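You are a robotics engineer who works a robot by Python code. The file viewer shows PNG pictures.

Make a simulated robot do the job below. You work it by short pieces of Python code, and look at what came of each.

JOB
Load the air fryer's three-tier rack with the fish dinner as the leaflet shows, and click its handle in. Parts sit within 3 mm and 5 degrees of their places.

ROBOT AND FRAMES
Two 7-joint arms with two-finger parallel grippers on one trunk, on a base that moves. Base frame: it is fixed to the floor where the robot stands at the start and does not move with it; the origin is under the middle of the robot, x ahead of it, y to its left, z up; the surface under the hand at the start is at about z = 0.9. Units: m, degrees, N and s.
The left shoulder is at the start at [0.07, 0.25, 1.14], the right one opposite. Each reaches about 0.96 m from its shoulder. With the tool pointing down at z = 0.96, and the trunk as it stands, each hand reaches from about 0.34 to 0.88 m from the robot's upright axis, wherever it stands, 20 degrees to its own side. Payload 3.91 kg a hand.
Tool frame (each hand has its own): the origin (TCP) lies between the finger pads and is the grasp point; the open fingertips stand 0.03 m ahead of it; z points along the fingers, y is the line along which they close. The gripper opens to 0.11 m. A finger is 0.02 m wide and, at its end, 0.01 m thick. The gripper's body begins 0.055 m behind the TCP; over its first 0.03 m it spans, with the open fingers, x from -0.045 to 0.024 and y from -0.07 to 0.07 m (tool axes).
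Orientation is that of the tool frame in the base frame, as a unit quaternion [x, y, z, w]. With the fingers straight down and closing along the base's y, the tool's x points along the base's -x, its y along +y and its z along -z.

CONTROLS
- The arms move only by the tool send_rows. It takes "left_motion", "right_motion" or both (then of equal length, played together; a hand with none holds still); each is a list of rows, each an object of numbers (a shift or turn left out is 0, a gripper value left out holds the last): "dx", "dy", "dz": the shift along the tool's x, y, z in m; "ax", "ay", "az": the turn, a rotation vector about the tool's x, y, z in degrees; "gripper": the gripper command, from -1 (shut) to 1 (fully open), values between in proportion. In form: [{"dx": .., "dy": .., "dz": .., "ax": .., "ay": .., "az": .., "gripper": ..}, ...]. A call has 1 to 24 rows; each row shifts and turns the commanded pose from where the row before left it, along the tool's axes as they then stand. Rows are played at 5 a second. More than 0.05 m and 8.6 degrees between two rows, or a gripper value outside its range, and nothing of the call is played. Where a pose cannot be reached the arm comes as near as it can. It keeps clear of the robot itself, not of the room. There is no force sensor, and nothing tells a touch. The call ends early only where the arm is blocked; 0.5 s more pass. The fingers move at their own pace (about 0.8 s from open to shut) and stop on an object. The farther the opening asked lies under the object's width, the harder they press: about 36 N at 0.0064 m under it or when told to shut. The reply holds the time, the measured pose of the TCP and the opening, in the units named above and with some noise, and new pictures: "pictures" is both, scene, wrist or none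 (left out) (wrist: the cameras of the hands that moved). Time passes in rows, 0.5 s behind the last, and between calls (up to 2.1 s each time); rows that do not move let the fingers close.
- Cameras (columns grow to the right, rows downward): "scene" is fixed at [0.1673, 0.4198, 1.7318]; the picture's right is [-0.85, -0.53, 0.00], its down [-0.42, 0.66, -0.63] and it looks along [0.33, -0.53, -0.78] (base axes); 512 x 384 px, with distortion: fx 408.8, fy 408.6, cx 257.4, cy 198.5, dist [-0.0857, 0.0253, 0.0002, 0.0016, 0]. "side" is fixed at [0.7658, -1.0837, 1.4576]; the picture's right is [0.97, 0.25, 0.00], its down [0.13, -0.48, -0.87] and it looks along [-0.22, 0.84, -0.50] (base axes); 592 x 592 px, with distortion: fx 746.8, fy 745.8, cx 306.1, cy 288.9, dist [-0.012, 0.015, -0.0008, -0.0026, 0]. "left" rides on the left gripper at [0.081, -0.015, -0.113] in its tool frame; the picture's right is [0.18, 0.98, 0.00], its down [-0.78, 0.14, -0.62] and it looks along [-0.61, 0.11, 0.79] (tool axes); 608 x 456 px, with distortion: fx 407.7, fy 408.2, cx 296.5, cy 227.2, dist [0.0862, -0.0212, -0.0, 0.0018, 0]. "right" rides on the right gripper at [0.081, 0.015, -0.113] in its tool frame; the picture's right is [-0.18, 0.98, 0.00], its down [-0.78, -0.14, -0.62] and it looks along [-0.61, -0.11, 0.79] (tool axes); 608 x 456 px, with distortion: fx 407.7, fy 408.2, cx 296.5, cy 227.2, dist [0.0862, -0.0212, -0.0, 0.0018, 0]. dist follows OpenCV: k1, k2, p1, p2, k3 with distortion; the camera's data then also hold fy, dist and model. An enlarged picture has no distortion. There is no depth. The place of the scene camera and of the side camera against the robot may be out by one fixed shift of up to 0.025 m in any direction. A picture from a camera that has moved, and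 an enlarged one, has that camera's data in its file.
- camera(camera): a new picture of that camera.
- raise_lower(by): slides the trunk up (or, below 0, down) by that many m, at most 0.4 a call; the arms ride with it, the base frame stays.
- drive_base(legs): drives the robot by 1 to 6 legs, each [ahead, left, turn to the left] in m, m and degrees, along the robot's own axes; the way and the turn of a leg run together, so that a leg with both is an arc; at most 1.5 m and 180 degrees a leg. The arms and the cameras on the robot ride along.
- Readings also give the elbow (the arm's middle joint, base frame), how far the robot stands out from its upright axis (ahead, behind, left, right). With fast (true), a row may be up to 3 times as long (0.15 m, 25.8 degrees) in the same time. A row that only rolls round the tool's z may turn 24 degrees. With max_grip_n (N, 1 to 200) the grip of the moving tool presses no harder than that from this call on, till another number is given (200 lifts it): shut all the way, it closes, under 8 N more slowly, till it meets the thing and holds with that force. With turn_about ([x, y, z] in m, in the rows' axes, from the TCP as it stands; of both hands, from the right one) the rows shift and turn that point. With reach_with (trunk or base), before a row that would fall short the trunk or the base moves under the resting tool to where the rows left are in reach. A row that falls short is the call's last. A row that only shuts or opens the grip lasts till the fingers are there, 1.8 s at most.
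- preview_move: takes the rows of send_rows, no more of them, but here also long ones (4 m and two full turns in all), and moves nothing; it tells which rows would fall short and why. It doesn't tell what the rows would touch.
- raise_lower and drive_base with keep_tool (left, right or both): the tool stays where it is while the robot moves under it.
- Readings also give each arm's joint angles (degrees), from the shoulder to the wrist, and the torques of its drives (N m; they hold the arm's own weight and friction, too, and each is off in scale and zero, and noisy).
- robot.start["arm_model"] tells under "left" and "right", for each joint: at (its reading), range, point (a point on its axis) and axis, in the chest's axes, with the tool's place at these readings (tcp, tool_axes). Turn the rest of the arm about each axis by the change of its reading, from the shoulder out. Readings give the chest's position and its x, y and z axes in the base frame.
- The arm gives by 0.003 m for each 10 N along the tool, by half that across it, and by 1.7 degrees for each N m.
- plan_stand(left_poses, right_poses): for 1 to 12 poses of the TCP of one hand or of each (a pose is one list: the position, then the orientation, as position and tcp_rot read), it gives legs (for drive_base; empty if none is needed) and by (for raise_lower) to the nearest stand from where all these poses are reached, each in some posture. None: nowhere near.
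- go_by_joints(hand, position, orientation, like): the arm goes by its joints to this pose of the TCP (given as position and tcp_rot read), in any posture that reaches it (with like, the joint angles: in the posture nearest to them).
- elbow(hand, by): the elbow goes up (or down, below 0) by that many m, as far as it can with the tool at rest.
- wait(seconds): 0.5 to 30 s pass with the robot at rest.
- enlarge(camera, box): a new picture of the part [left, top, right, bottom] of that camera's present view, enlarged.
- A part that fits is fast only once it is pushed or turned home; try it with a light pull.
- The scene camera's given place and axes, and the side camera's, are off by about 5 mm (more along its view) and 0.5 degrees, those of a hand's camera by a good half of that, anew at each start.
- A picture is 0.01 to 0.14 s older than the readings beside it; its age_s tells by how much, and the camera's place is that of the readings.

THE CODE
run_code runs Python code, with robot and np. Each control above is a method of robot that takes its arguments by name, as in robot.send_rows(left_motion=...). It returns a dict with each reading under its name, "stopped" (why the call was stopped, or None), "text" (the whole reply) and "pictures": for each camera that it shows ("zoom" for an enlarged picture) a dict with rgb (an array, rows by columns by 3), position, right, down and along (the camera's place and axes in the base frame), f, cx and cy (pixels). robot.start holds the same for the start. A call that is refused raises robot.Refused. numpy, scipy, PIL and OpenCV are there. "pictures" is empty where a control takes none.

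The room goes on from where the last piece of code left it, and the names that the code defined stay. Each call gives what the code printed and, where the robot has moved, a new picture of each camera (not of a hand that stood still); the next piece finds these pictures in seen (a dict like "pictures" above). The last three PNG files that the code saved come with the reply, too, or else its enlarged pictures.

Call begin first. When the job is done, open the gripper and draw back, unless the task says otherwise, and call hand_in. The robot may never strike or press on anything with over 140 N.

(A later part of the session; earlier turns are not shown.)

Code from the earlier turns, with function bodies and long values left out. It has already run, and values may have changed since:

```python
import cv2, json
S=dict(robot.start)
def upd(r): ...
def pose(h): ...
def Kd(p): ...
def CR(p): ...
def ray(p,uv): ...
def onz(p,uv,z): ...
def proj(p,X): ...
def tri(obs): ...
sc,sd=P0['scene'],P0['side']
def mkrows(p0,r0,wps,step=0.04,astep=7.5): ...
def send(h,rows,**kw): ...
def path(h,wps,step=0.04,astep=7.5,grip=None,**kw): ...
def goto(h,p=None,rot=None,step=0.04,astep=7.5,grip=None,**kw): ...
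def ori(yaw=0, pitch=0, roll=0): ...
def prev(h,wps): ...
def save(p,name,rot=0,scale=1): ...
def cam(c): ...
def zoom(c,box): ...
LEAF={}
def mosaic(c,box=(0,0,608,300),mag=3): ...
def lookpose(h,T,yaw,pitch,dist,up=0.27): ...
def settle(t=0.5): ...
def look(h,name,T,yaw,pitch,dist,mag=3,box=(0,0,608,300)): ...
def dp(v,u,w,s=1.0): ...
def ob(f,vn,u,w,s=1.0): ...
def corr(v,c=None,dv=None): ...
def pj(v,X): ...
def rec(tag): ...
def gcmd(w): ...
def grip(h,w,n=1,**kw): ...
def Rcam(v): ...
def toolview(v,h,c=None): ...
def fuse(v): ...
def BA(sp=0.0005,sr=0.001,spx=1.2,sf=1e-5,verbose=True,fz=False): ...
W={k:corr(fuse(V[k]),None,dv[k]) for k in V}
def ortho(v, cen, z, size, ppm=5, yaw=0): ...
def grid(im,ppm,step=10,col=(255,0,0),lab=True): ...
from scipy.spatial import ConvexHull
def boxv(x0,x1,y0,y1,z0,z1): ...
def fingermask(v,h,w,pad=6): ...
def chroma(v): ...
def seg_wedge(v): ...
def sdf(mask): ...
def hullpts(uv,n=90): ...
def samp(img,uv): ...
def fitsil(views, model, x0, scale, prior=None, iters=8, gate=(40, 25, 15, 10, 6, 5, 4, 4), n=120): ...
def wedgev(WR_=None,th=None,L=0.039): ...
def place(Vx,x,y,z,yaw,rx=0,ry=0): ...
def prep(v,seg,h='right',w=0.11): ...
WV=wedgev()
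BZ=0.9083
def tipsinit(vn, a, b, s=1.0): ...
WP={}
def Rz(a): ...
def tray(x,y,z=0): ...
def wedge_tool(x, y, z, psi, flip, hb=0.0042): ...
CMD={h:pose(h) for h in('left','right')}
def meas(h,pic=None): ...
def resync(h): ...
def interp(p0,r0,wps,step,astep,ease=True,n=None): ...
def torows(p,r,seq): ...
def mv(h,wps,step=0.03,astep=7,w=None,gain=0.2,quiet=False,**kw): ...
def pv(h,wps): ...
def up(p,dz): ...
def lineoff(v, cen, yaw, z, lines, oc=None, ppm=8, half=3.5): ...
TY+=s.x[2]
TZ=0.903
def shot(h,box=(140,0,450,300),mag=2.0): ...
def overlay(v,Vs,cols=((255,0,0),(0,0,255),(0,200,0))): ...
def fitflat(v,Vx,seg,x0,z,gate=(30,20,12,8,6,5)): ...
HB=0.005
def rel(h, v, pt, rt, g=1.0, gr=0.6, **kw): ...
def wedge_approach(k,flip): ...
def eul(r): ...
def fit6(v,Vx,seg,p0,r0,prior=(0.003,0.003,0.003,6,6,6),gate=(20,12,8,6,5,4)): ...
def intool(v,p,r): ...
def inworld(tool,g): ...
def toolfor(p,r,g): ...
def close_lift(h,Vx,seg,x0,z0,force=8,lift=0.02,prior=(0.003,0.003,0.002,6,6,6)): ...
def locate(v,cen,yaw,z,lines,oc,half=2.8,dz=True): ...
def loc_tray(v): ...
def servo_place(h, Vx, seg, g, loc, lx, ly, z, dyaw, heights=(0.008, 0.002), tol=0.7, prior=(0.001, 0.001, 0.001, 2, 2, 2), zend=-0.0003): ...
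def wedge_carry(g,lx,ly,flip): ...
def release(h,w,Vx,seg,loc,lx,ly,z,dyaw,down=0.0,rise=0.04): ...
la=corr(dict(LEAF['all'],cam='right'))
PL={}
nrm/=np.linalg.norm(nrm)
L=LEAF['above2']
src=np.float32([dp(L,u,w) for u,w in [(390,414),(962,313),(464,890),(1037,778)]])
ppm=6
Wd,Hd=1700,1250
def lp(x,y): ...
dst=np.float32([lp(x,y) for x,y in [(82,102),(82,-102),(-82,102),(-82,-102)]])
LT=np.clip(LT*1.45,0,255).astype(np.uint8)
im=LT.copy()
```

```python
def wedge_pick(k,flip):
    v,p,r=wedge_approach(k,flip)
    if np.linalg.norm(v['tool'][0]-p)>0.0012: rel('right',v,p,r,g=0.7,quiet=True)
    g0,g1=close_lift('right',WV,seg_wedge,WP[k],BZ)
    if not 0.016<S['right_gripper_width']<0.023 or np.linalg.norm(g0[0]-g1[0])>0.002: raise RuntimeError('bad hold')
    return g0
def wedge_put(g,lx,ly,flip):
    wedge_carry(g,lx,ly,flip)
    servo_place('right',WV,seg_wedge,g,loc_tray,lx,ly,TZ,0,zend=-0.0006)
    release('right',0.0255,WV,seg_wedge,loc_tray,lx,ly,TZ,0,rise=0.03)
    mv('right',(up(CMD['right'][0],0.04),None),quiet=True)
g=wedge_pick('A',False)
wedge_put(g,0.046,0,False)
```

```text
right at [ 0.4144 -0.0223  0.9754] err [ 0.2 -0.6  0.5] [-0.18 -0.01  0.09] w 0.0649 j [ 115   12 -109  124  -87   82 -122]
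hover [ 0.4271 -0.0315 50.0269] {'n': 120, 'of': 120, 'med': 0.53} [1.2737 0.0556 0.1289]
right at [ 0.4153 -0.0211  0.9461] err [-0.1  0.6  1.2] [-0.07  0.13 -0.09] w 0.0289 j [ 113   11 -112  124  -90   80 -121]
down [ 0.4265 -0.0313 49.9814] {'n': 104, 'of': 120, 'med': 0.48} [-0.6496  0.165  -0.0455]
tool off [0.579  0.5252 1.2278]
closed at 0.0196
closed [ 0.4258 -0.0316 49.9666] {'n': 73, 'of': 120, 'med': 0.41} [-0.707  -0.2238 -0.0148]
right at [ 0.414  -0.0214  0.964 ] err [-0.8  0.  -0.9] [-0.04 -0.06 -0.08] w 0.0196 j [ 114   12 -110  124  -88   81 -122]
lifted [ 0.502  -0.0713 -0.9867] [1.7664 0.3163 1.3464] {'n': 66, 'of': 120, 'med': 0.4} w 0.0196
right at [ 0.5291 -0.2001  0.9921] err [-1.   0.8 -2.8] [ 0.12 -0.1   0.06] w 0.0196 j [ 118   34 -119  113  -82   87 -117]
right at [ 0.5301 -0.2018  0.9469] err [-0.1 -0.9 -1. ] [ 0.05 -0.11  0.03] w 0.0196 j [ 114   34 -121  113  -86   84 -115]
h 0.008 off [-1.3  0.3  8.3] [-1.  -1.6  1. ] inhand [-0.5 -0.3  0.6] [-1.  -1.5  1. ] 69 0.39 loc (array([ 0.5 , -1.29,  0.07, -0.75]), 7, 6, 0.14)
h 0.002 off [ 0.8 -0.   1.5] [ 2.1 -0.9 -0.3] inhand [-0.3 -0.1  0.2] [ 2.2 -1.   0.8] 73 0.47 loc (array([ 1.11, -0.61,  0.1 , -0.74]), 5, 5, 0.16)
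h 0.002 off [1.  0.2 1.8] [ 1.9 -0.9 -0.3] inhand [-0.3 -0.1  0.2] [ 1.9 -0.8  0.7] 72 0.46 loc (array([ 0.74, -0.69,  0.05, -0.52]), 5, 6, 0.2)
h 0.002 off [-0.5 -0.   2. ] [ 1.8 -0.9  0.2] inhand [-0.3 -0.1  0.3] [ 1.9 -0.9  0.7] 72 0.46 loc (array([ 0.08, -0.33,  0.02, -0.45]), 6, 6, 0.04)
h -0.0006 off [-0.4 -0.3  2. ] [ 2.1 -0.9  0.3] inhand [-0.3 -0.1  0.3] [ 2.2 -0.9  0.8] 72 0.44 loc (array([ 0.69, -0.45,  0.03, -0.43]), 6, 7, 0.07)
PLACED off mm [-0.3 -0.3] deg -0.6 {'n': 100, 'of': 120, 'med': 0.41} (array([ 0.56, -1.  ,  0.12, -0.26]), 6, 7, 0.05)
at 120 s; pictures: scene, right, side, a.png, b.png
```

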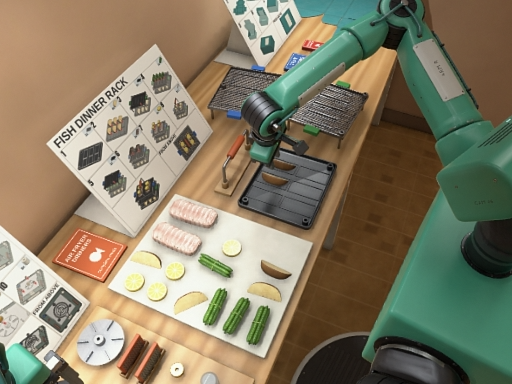

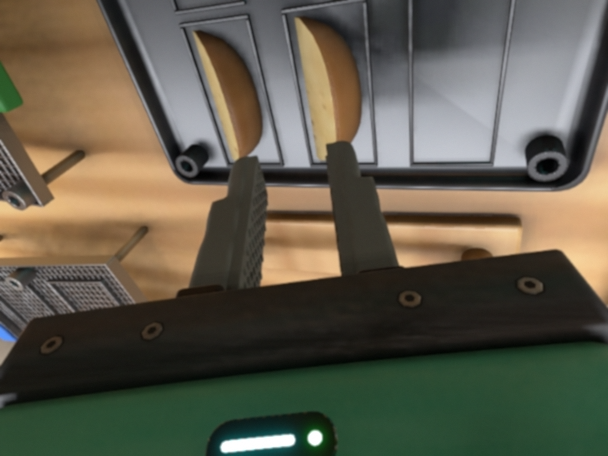

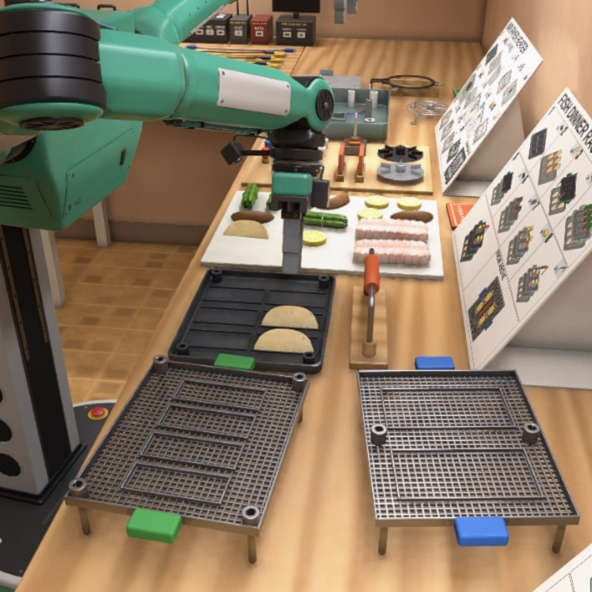

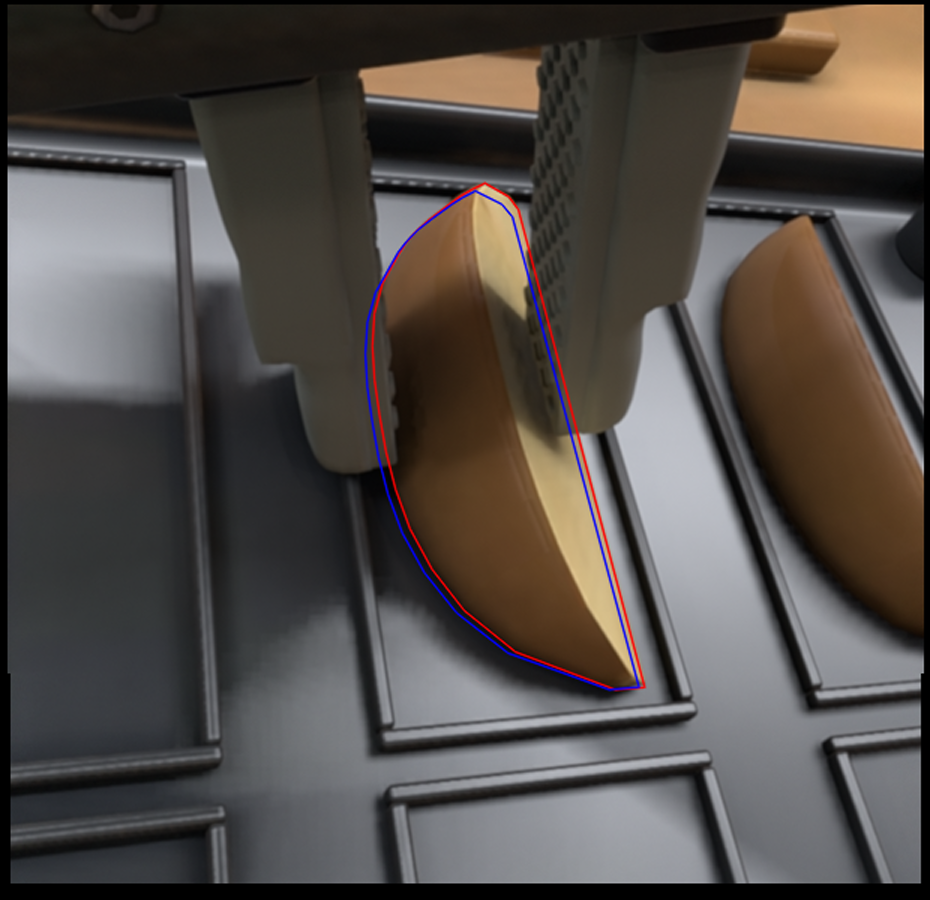

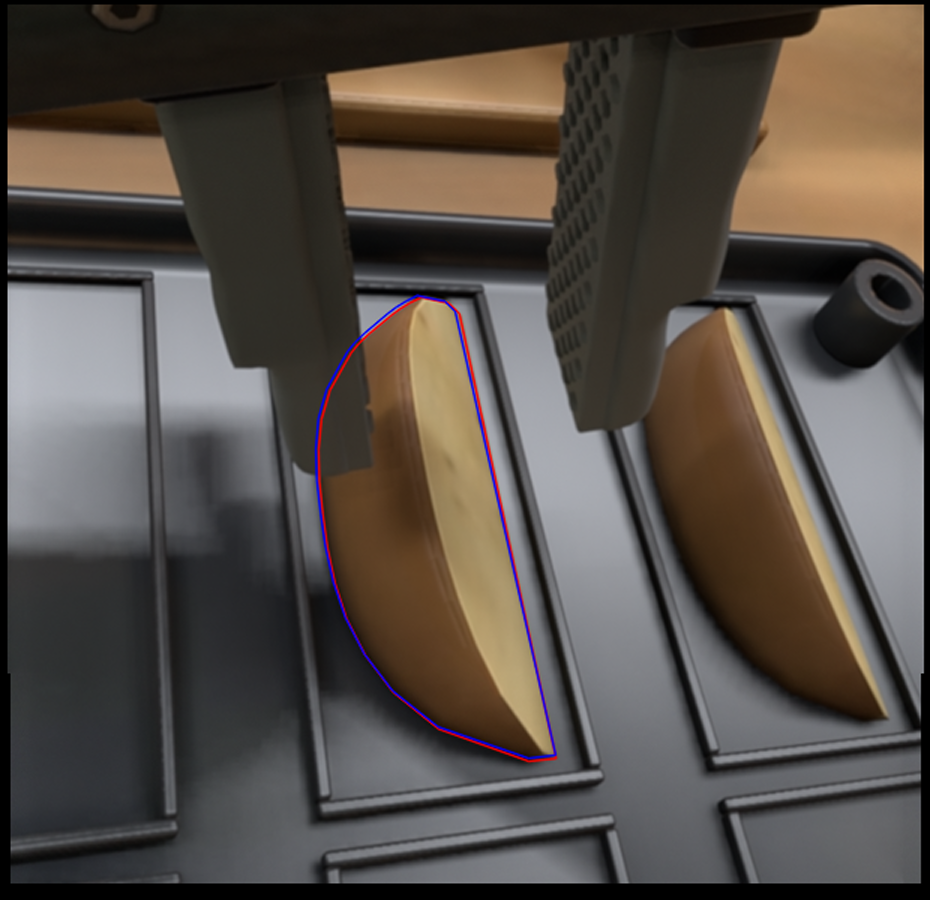

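```python
TZ=0.9035
def setw(h,w):
    grip(h,w,max_grip_n=200)
    for i in range(4):
        if abs(S[h+'_gripper_width']-w)<0.0012: break
        settle()
setw('right',0.0265)
g=wedge_pick('C',False)
wedge_put(g,0.046,0.06,False)
```

```text
right at [0.3878 0.039  0.9765] err [ 1.  -2.4  1.7] [ 0.06  0.09 -0.14] w 0.0258 j [ 117    1 -109  112  -67   83  -82]
hover [0.388  0.026  3.5471] {'n': 100, 'of': 120, 'med': 0.7} [ 0.3988 -0.0187  0.2027]
right at [0.387  0.042  0.9461] err [-0.1  0.7  1.3] [ 0.09 -0.08 -0.35] w 0.0254 j [ 114   -1 -112  111  -70   81  -81]
down [0.3872 0.0265 3.2775] {'n': 83, 'of': 120, 'med': 0.4} [-0.779   0.4411 -0.2696]
tool off [0.3615 0.4106 0.1997]
closed at 0.0198
closed [0.3878 0.0258 2.8228] {'n': 71, 'of': 120, 'med': 0.5} [ 0.5768 -0.6462 -0.4546]
right at [0.386  0.0415 0.9643] err [-1.1  0.1 -0.5] [ 0.05 -0.18 -0.07] w 0.0198 j [ 115    0 -110  112  -69   82  -81]
lifted [ 0.3427 -0.2472 -1.0558] [ 1.4925 -0.485   1.0476] {'n': 70, 'of': 120, 'med': 0.33} w 0.0198
right at [ 0.5201 -0.1433  0.9947] err [-1.2 -1.8 -0.2] [ 0.17 -0.09 -0.27] w 0.0198 j [ 118   27 -118  111  -79   86 -112]
right at [ 0.5199 -0.1405  0.9481] err [-1.4  1.   0.2] [ 0.14 -0.13  0.33] w 0.0198 j [ 114   25 -120  112  -83   82 -110]
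h 0.008 off [-2.1  1.8  9.1] [-0.2 -1.   1.6] inhand [-0.4 -0.2  0.2] [-0.4 -0.9  1.2] 70 0.41 loc (array([ 0.61, -0.49, -0.03, -0.51]), 4, 4, 0.52)
h 0.002 off [ 0.4 -1.  -0.4] [ 2.5 -0.5 -0.5] inhand [-0.2 -0.1 -0. ] [ 2.5 -0.6  0.9] 70 0.42 loc (array([-0.33,  0.41,  0.12,  0.3 ]), 4, 4, 0.09)
h 0.002 off [-0.2 -0.1  3.5] [ 2.5 -1.   0.2] inhand [-0.2 -0.  -0.1] [ 2.2 -0.7  1.2] 72 0.52 loc (array([ 0.44, -0.04, -0.  , -0.29]), 4, 4, 0.04)
h -0.0006 off [0.4 0.4 0.3] [ 2.6 -0.7 -0.3] inhand [-0.1 -0.1 -0.2] [ 2.4 -0.7  1. ] 71 0.43 loc (array([ 0.55, -0.22,  0.19, -0.37]), 3, 5, 0.18)
PLACED off mm [0.5 0.6] deg -0.8 {'n': 102, 'of': 120, 'med': 0.35} (array([ 1.21, -0.74,  0.07, -0.66]), 5, 7, 0.13)
at 145 s; pictures: scene, right, side, a.png, b.png
```

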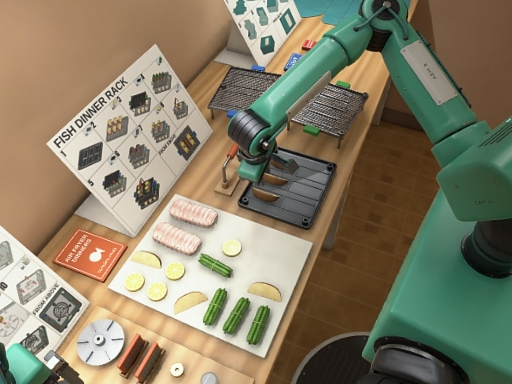

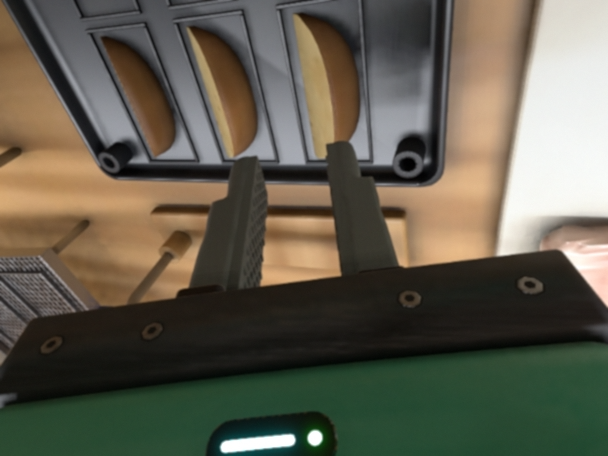

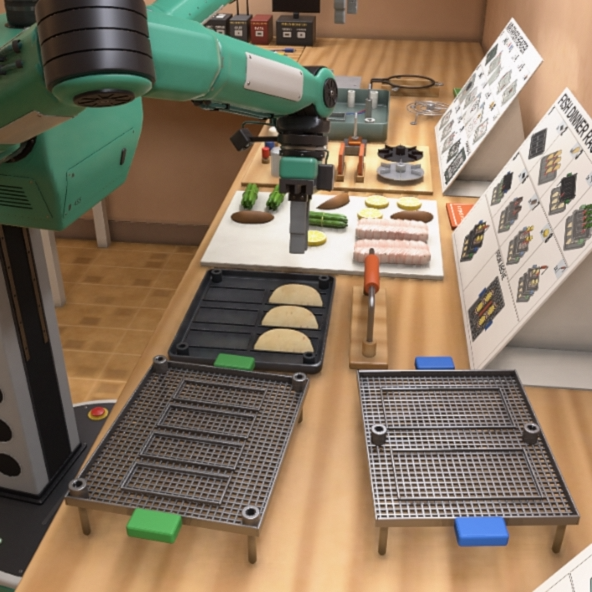

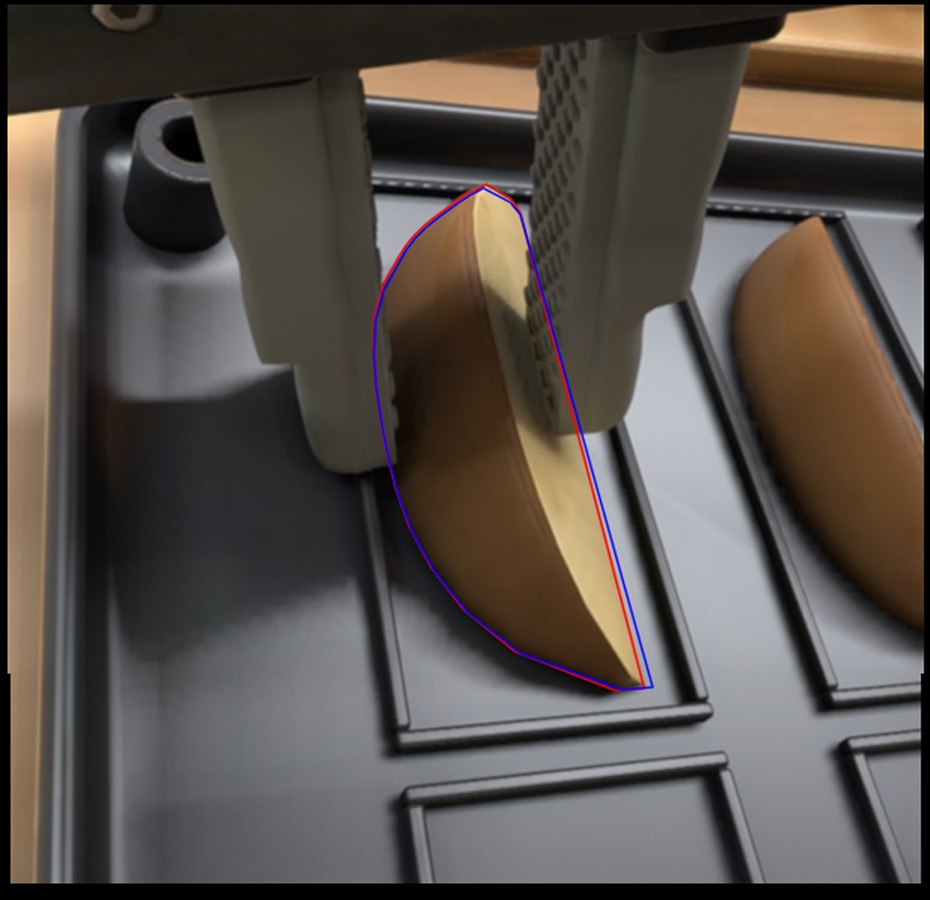

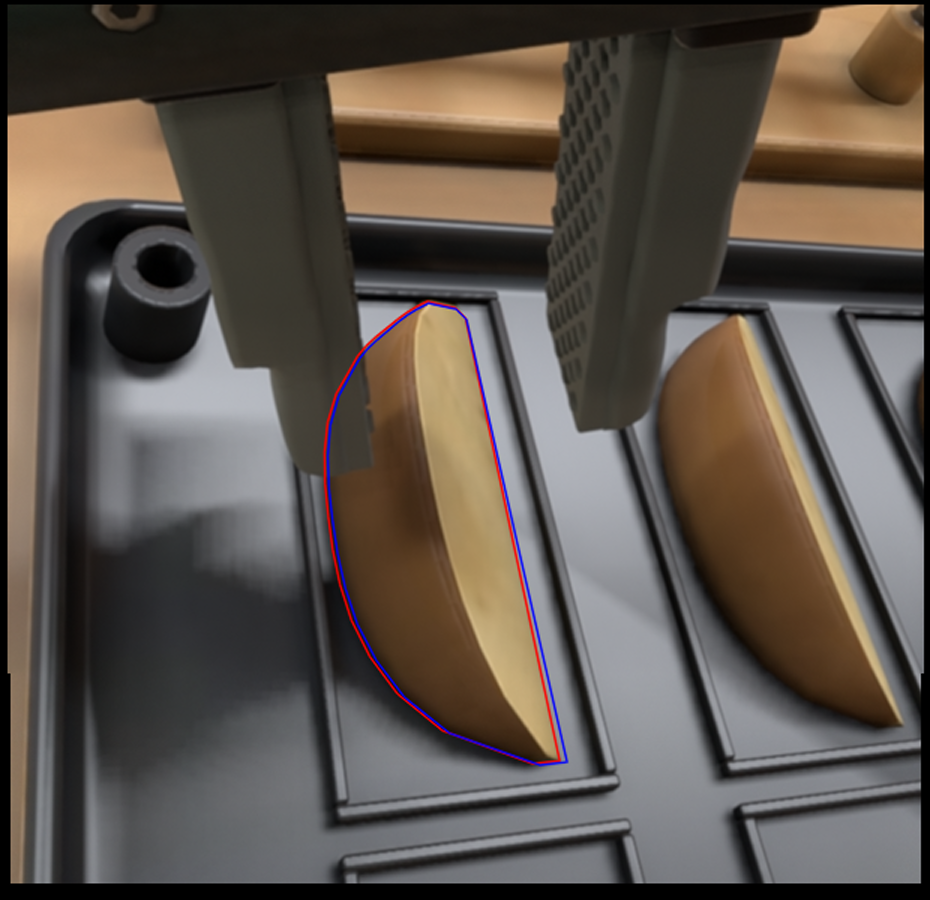

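```python
setw('right',0.0265)
g=wedge_pick('D',True)
pc,rc=CMD['right']
for ly in(-0.06,0,0.06):
    pt,rt=toolfor(tray(-0.046,ly,TZ),Rz(TY),g); print(pv('right',[(np.array([0.47,-0.08,1.04]),Rz(-90)*rc),(up(pt,0.09),rt),(pt,rt)]))
```

```text
right at [0.3807 0.0641 0.9737] err [-0.6  1.3 -1.2] [-0.29  0.09  0.12] w 0.0257 j [ 108   18 -104  122  -79   55  -93]
hover [   0.378     0.0788 -166.6801] {'n': 107, 'of': 120, 'med': 0.4} [0.131  1.1151 0.1703]
right at [0.3808 0.0633 0.9455] err [-0.7 -0.6  0.6] [ 0.25  0.07 -0.15] w 0.0256 j [ 106   17 -107  122  -83   52  -92]
down [   0.3768    0.0783 -166.4534] {'n': 81, 'of': 120, 'med': 0.4} [-1.2226 -0.4718  0.2267]
tool off [ 0.3505 -0.1037  0.5677]
closed at 0.0196
closed [   0.377     0.0788 -165.9692] {'n': 71, 'of': 120, 'med': 0.52} [0.1726 0.4425 0.4843]
right at [0.3814 0.0636 0.9663] err [-0.1 -0.2  1.5] [ 0.18  0.07 -0.13] w 0.0196 j [ 107   18 -105  122  -80   54  -93]
lifted [-0.1163 -0.2224 -0.3598] [-1.3658 -0.023  -0.6883] {'n': 72, 'of': 120, 'med': 0.29} w 0.0196
every row is in reach
every row is in reach
every row is in reach
at 155 s; pictures: scene, right, side, a.png
```

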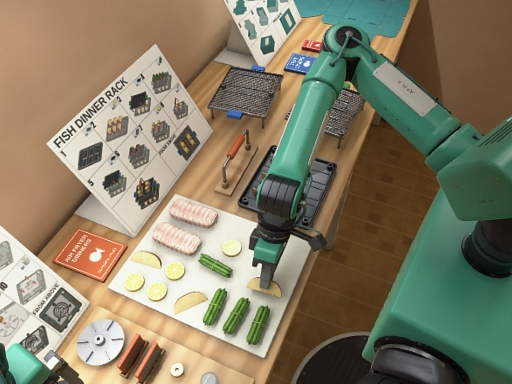

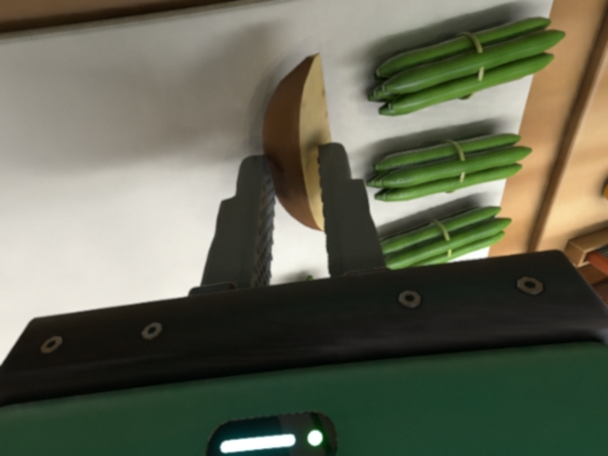

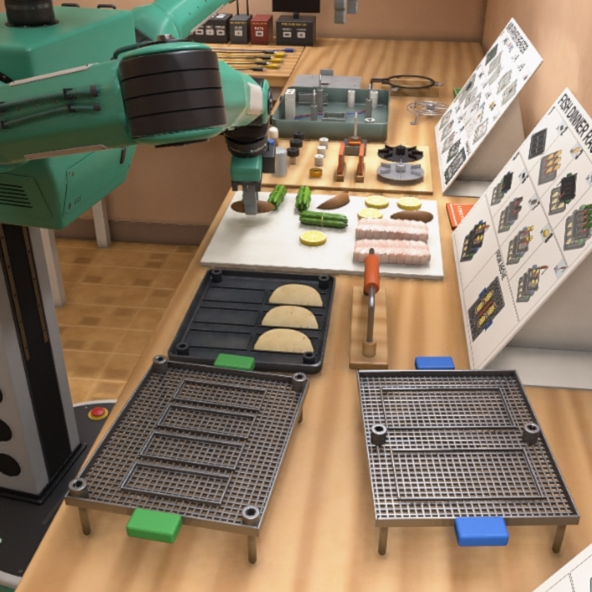

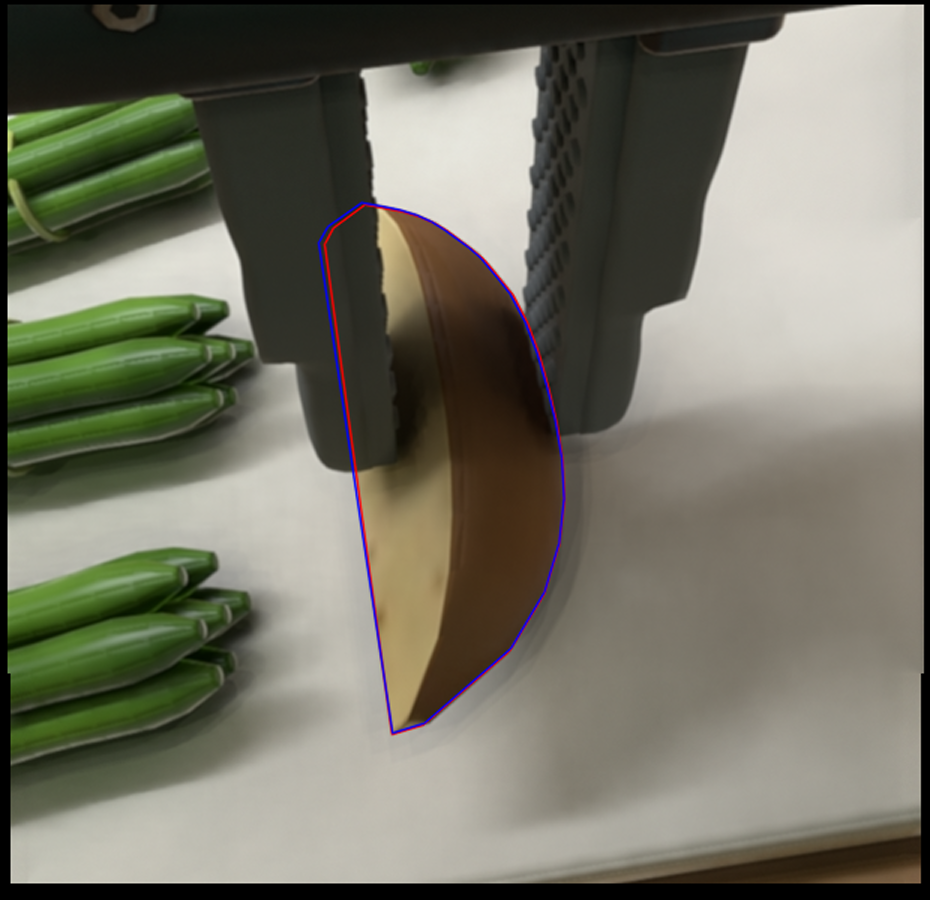

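```python
wedge_put(g,-0.046,-0.06,True)
```

```text
right at [ 0.4498 -0.2728  1.0291] err [ 1.5  0.2 -1.2] [ 0.15 -0.05  0.02] w 0.0196 j [ 131   48 -126  127  -79   89   62]
right at [ 0.4497 -0.2733  0.9478] err [ 1.4 -0.3 -0.4] [ 0.12  0.03 -0.03] w 0.0196 j [ 119   48 -126  129  -91   85   68]
h 0.008 off [2.5 1.  8.4] [-0.7  1.3 -1.3] inhand [0.6 0.3 0.8] [-0.8  1.3 -1.2] 71 0.4 loc (array([-0.6 , -1.06,  0.08,  0.2 ]), 3, 4, 0.07)
h 0.002 off [-1.6 -0.6  1.5] [ 0.2  1.1 -0.5] inhand [0.5 0.4 0.6] [ 0.1  1.2 -1.4] 71 0.32 loc (array([ 0.08, -0.26,  0.06,  0.63]), 3, 4, 0.08)
h 0.002 off [0.4 0.4 1.7] [ 0.1  1.1 -0. ] inhand [0.5 0.4 0.6] [ 0.   1.1 -1.4] 71 0.35 loc (array([ 0.64, -0.69,  0.12,  0.81]), 3, 4, 0.09)
h -0.0006 off [ 0.1 -0.5  0.6] [0.1 1.1 0.2] inhand [0.4 0.3 0.4] [-0.   1.  -1.2] 71 0.32 loc (array([0.11, 0.43, 0.05, 0.24]), 3, 6, 0.1)
PLACED off mm [ 0.5 -0.5] deg 1.0 {'n': 107, 'of': 120, 'med': 0.49} (array([ 0.03, -0.23,  0.15,  0.73]), 4, 4, 0.18)
at 175 s; pictures: scene, right, side, a.png, b.png
```

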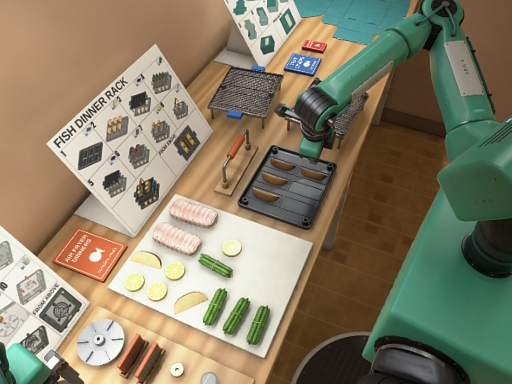

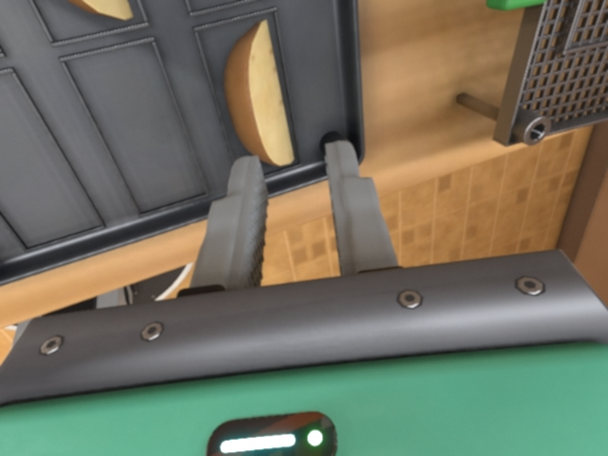

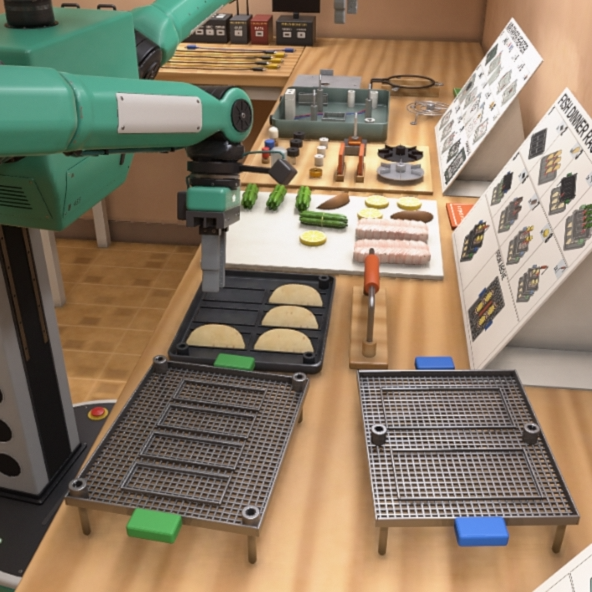

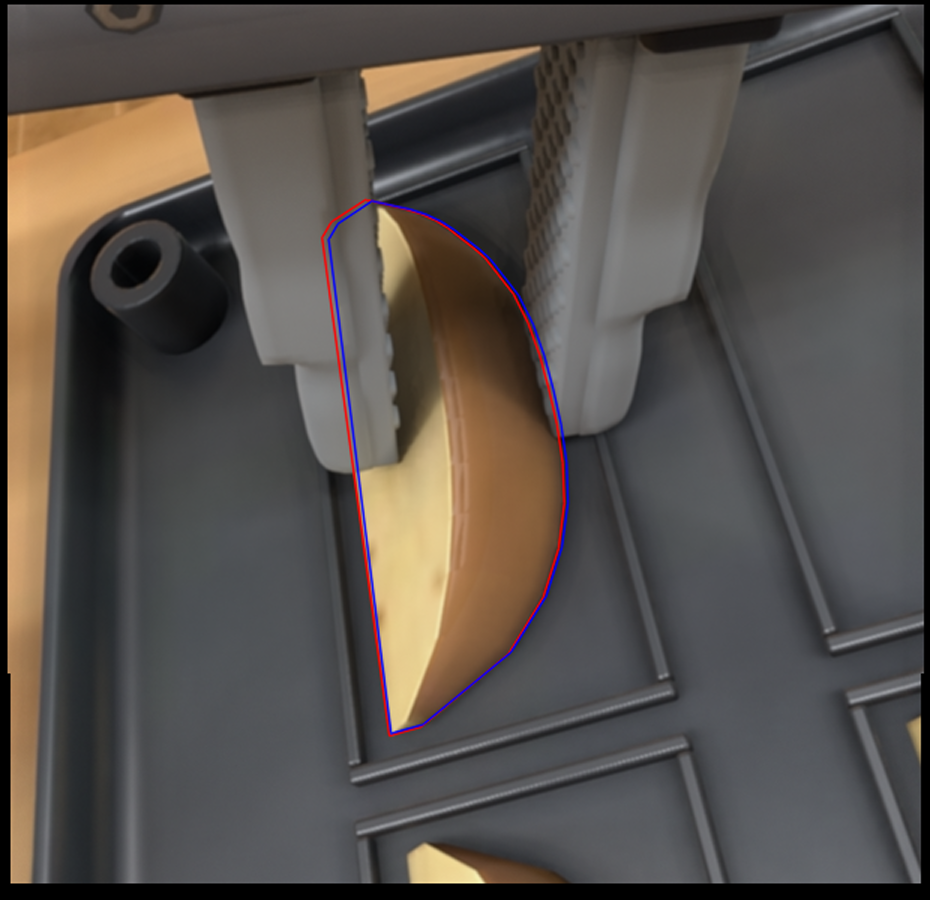

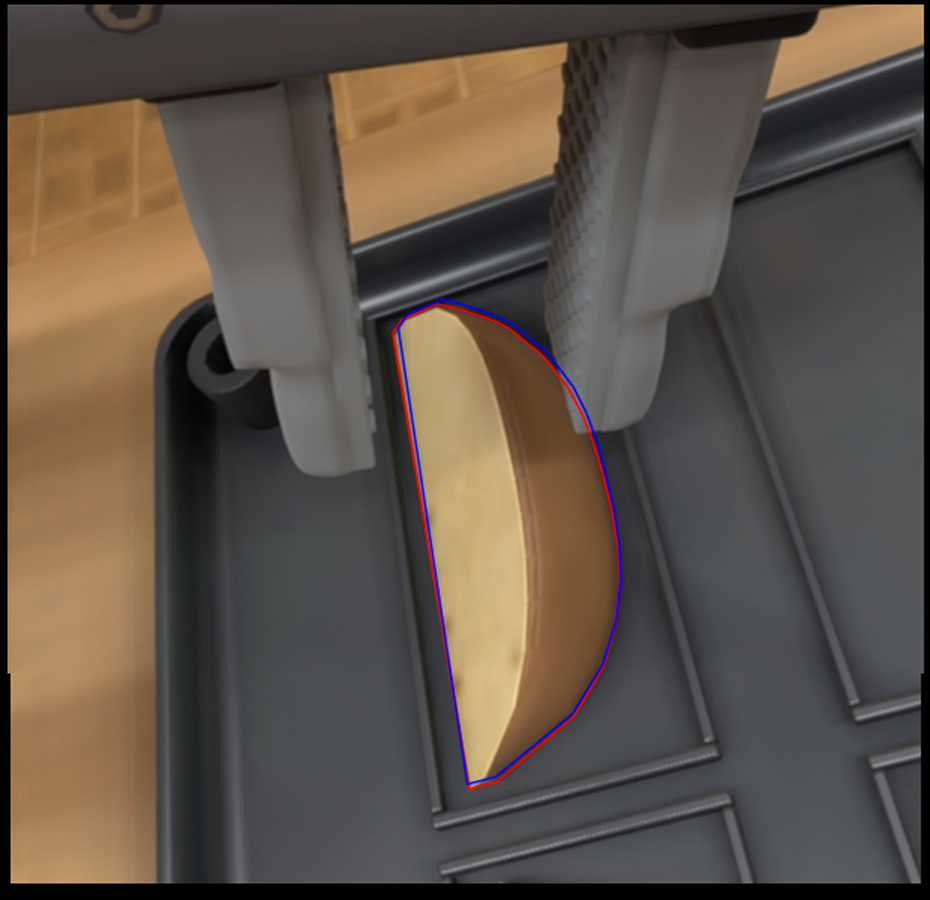

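```python
setw('right',0.0265)
p,r,t=wedge_tool(*WP['E'][:2],BZ,WP['E'][2],False,HB)
tx=pv('right',[(np.array([0.48,-0.05,1.06]),ori(-140)),(up(p,0.08),r),(p,r)]); print(tx); assert 'every row' in tx
mv('right',[(np.array([0.48,-0.05,1.06]),ori(-140)),(up(p,0.10),r)])
g=wedge_pick('E',False)
wedge_put(g,-0.046,0,False)
```

```text
every row is in reach
right at [0.5164 0.1801 1.0462] err [-2.5  0.5  1.4] [-0.15 -0.19  0.08] w 0.0263 j [102  -3 -93  74 -59  84  16]
right at [0.5178 0.1809 0.9759] err [-1.   1.3  1.1] [-0.21 -0.21 -0.09] w 0.0263 j [ 97  -3 -97  75 -63  80  15]
hover [   0.5043    0.1882 -120.6747] {'n': 102, 'of': 120, 'med': 0.5} [-1.3782  0.689   0.055 ]
right at [0.5177 0.1798 0.9456] err [ 0.2 -0.6  0.8] [ 0.26  0.13 -0.06] w 0.0263 j [ 95  -3 -99  75 -64  77  15]
down [   0.5058    0.1878 -120.7481] {'n': 86, 'of': 120, 'med': 0.63} [ 1.4678 -0.4485 -0.0735]
tool off [-1.2363 -0.0227  0.7103]
closed at 0.02
closed [   0.5051    0.1879 -121.2023] {'n': 73, 'of': 120, 'med': 0.79} [-0.7126  0.1451 -0.4542]
right at [0.5182 0.1797 0.9644] err [-0.8 -0.2 -0.4] [0.04 0.22 0.01] w 0.02 j [ 97  -3 -98  75 -63  78  15]
lifted [ 0.5119  0.202  -0.333 ] [-0.1436 -0.1497  0.876 ] {'n': 53, 'of': 120, 'med': 0.36} w 0.02
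right at [ 0.4417 -0.2144  0.993 ] err [ 2.4 -0.6 -2. ] [-0.16  0.04  0.17] w 0.02 j [ 108   44 -104  128  -87  100 -107]
right at [ 0.4419 -0.2141  0.9474] err [ 2.6 -0.3 -0.7] [-0.18  0.13  0.21] w 0.02 j [ 104   43 -107  128  -92   97 -105]
h 0.008 off [1.1 0.8 8.2] [-1.  -1.8  1.3] inhand [-0.5 -0.1  0.5] [-0.8 -1.8  1.2] 69 0.38 loc (array([ 0.89, -1.32,  0.21,  0.05]), 4, 6, 0.13)
h 0.002 off [-1.   0.   1.3] [ 1.7 -0.6  0.1] inhand [-0.4  0.  -0.1] [ 1.5 -0.5  1.4] 72 0.44 loc (array([ 0.45, -1.15,  0.17,  0.23]), 4, 5, 0.16)
h 0.002 off [-0.3 -0.6  1.6] [ 1.5 -0.8  0.3] inhand [-0.6 -0.  -0. ] [ 1.2 -0.7  1.5] 72 0.48 loc (array([ 0.76, -0.53,  0.11,  0.37]), 5, 5, 0.21)
h -0.0006 off [ 1.1 -0.7  0.4] [ 1.8 -1.1 -0.6] inhand [-0.3 -0.1  0. ] [ 1.6 -1.1  1.1] 71 0.36 loc (array([-0.02, -0.7 ,  0.02,  0.96]), 5, 5, 0.22)
PLACED off mm [-0.4 -0.5] deg -1.0 {'n': 102, 'of': 120, 'med': 0.56} (array([ 0.76, -0.63, -0.17, -0.85]), 3, 8, 0.26)
at 205 s; pictures: scene, right, side, a.png, b.png
```

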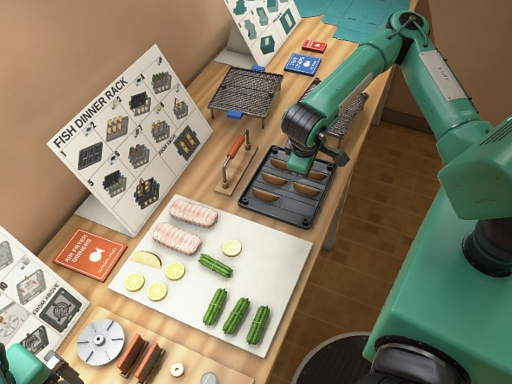

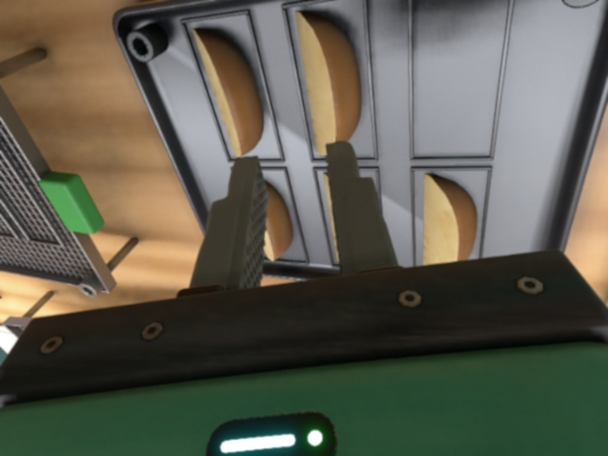

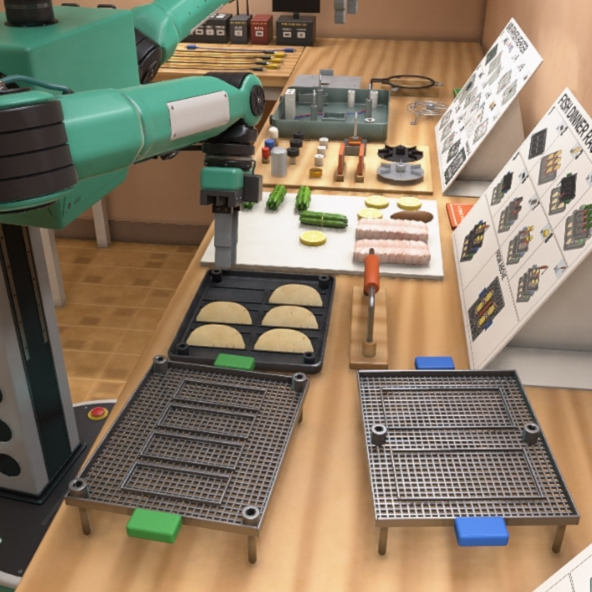

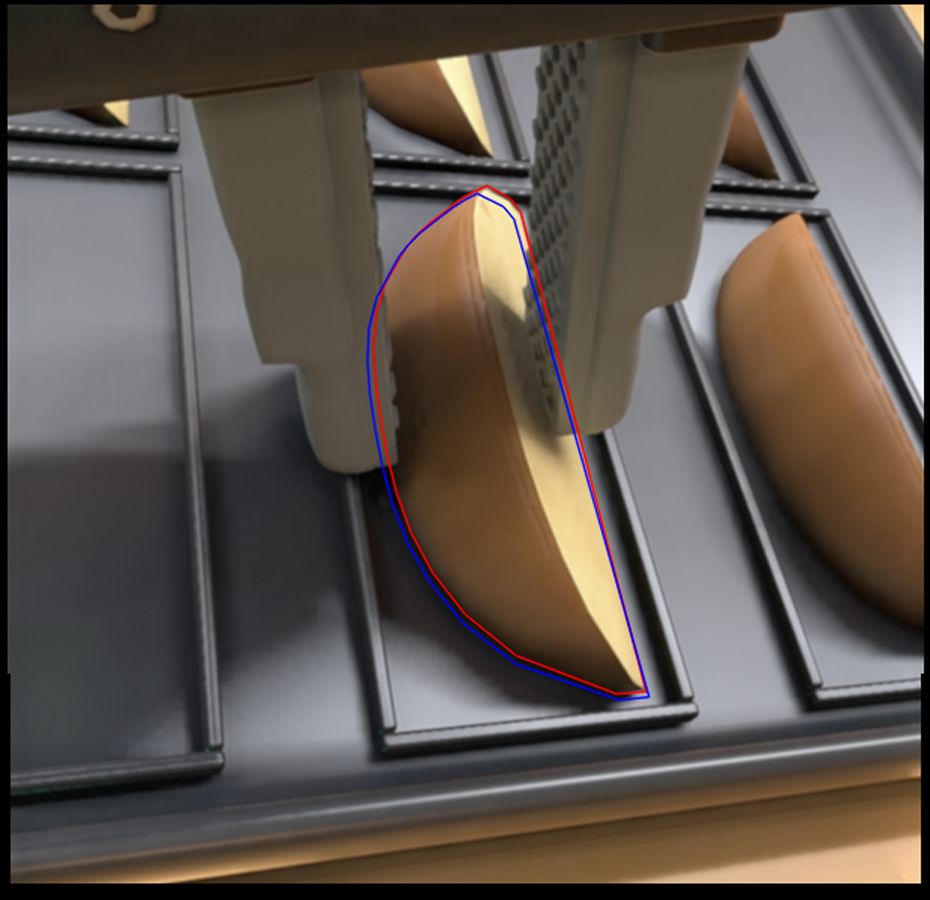

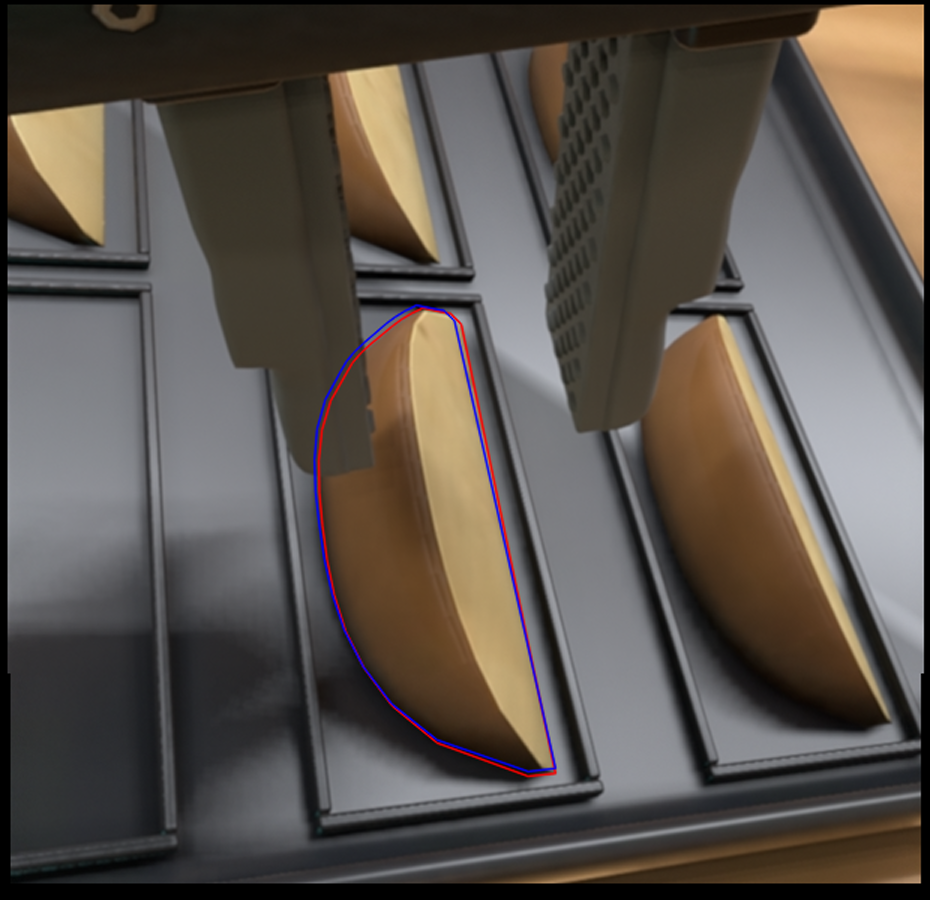

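```python
setw('right',0.11)
pp,rr=lookpose('right',[0.64,0.11,0.91],12,-12,0.32)
mv('right',[(up(CMD['right'][0],0.05),None),(pp,rr)])
W['f1']=shot('right',(0,0,608,300),3)
pp,rr=lookpose('right',[0.64,0.10,0.91],-70,0,0.33)
mv('right',(pp,rr))
W['f2']=shot('right',(0,0,608,300),3)
save(grid(ortho(W['f1'],[0.64,0.11],BZ,(0.27,0.17),5,12),5),'a.png'); save(W['f2'],'b.png',2); print(W['f1']['position'])
```

```text
right at [0.6364 0.1141 1.0928] err [ 0.1 -2.5 -3.7] [-0.15  0.37 -0.05] w 0.1097 j [ 106   -8  -94   47  -66  104 -135]
right at [0.6333 0.1451 1.1008] err [ 1.2  0.3 -0.4] [-0.3   0.16 -0.06] w 0.1097 j [ 112   -8 -102   55  -64   91  -48]
[0.5777 0.1162 1.2228]
at 214 s; pictures: scene, right, side, a.png, b.png
```

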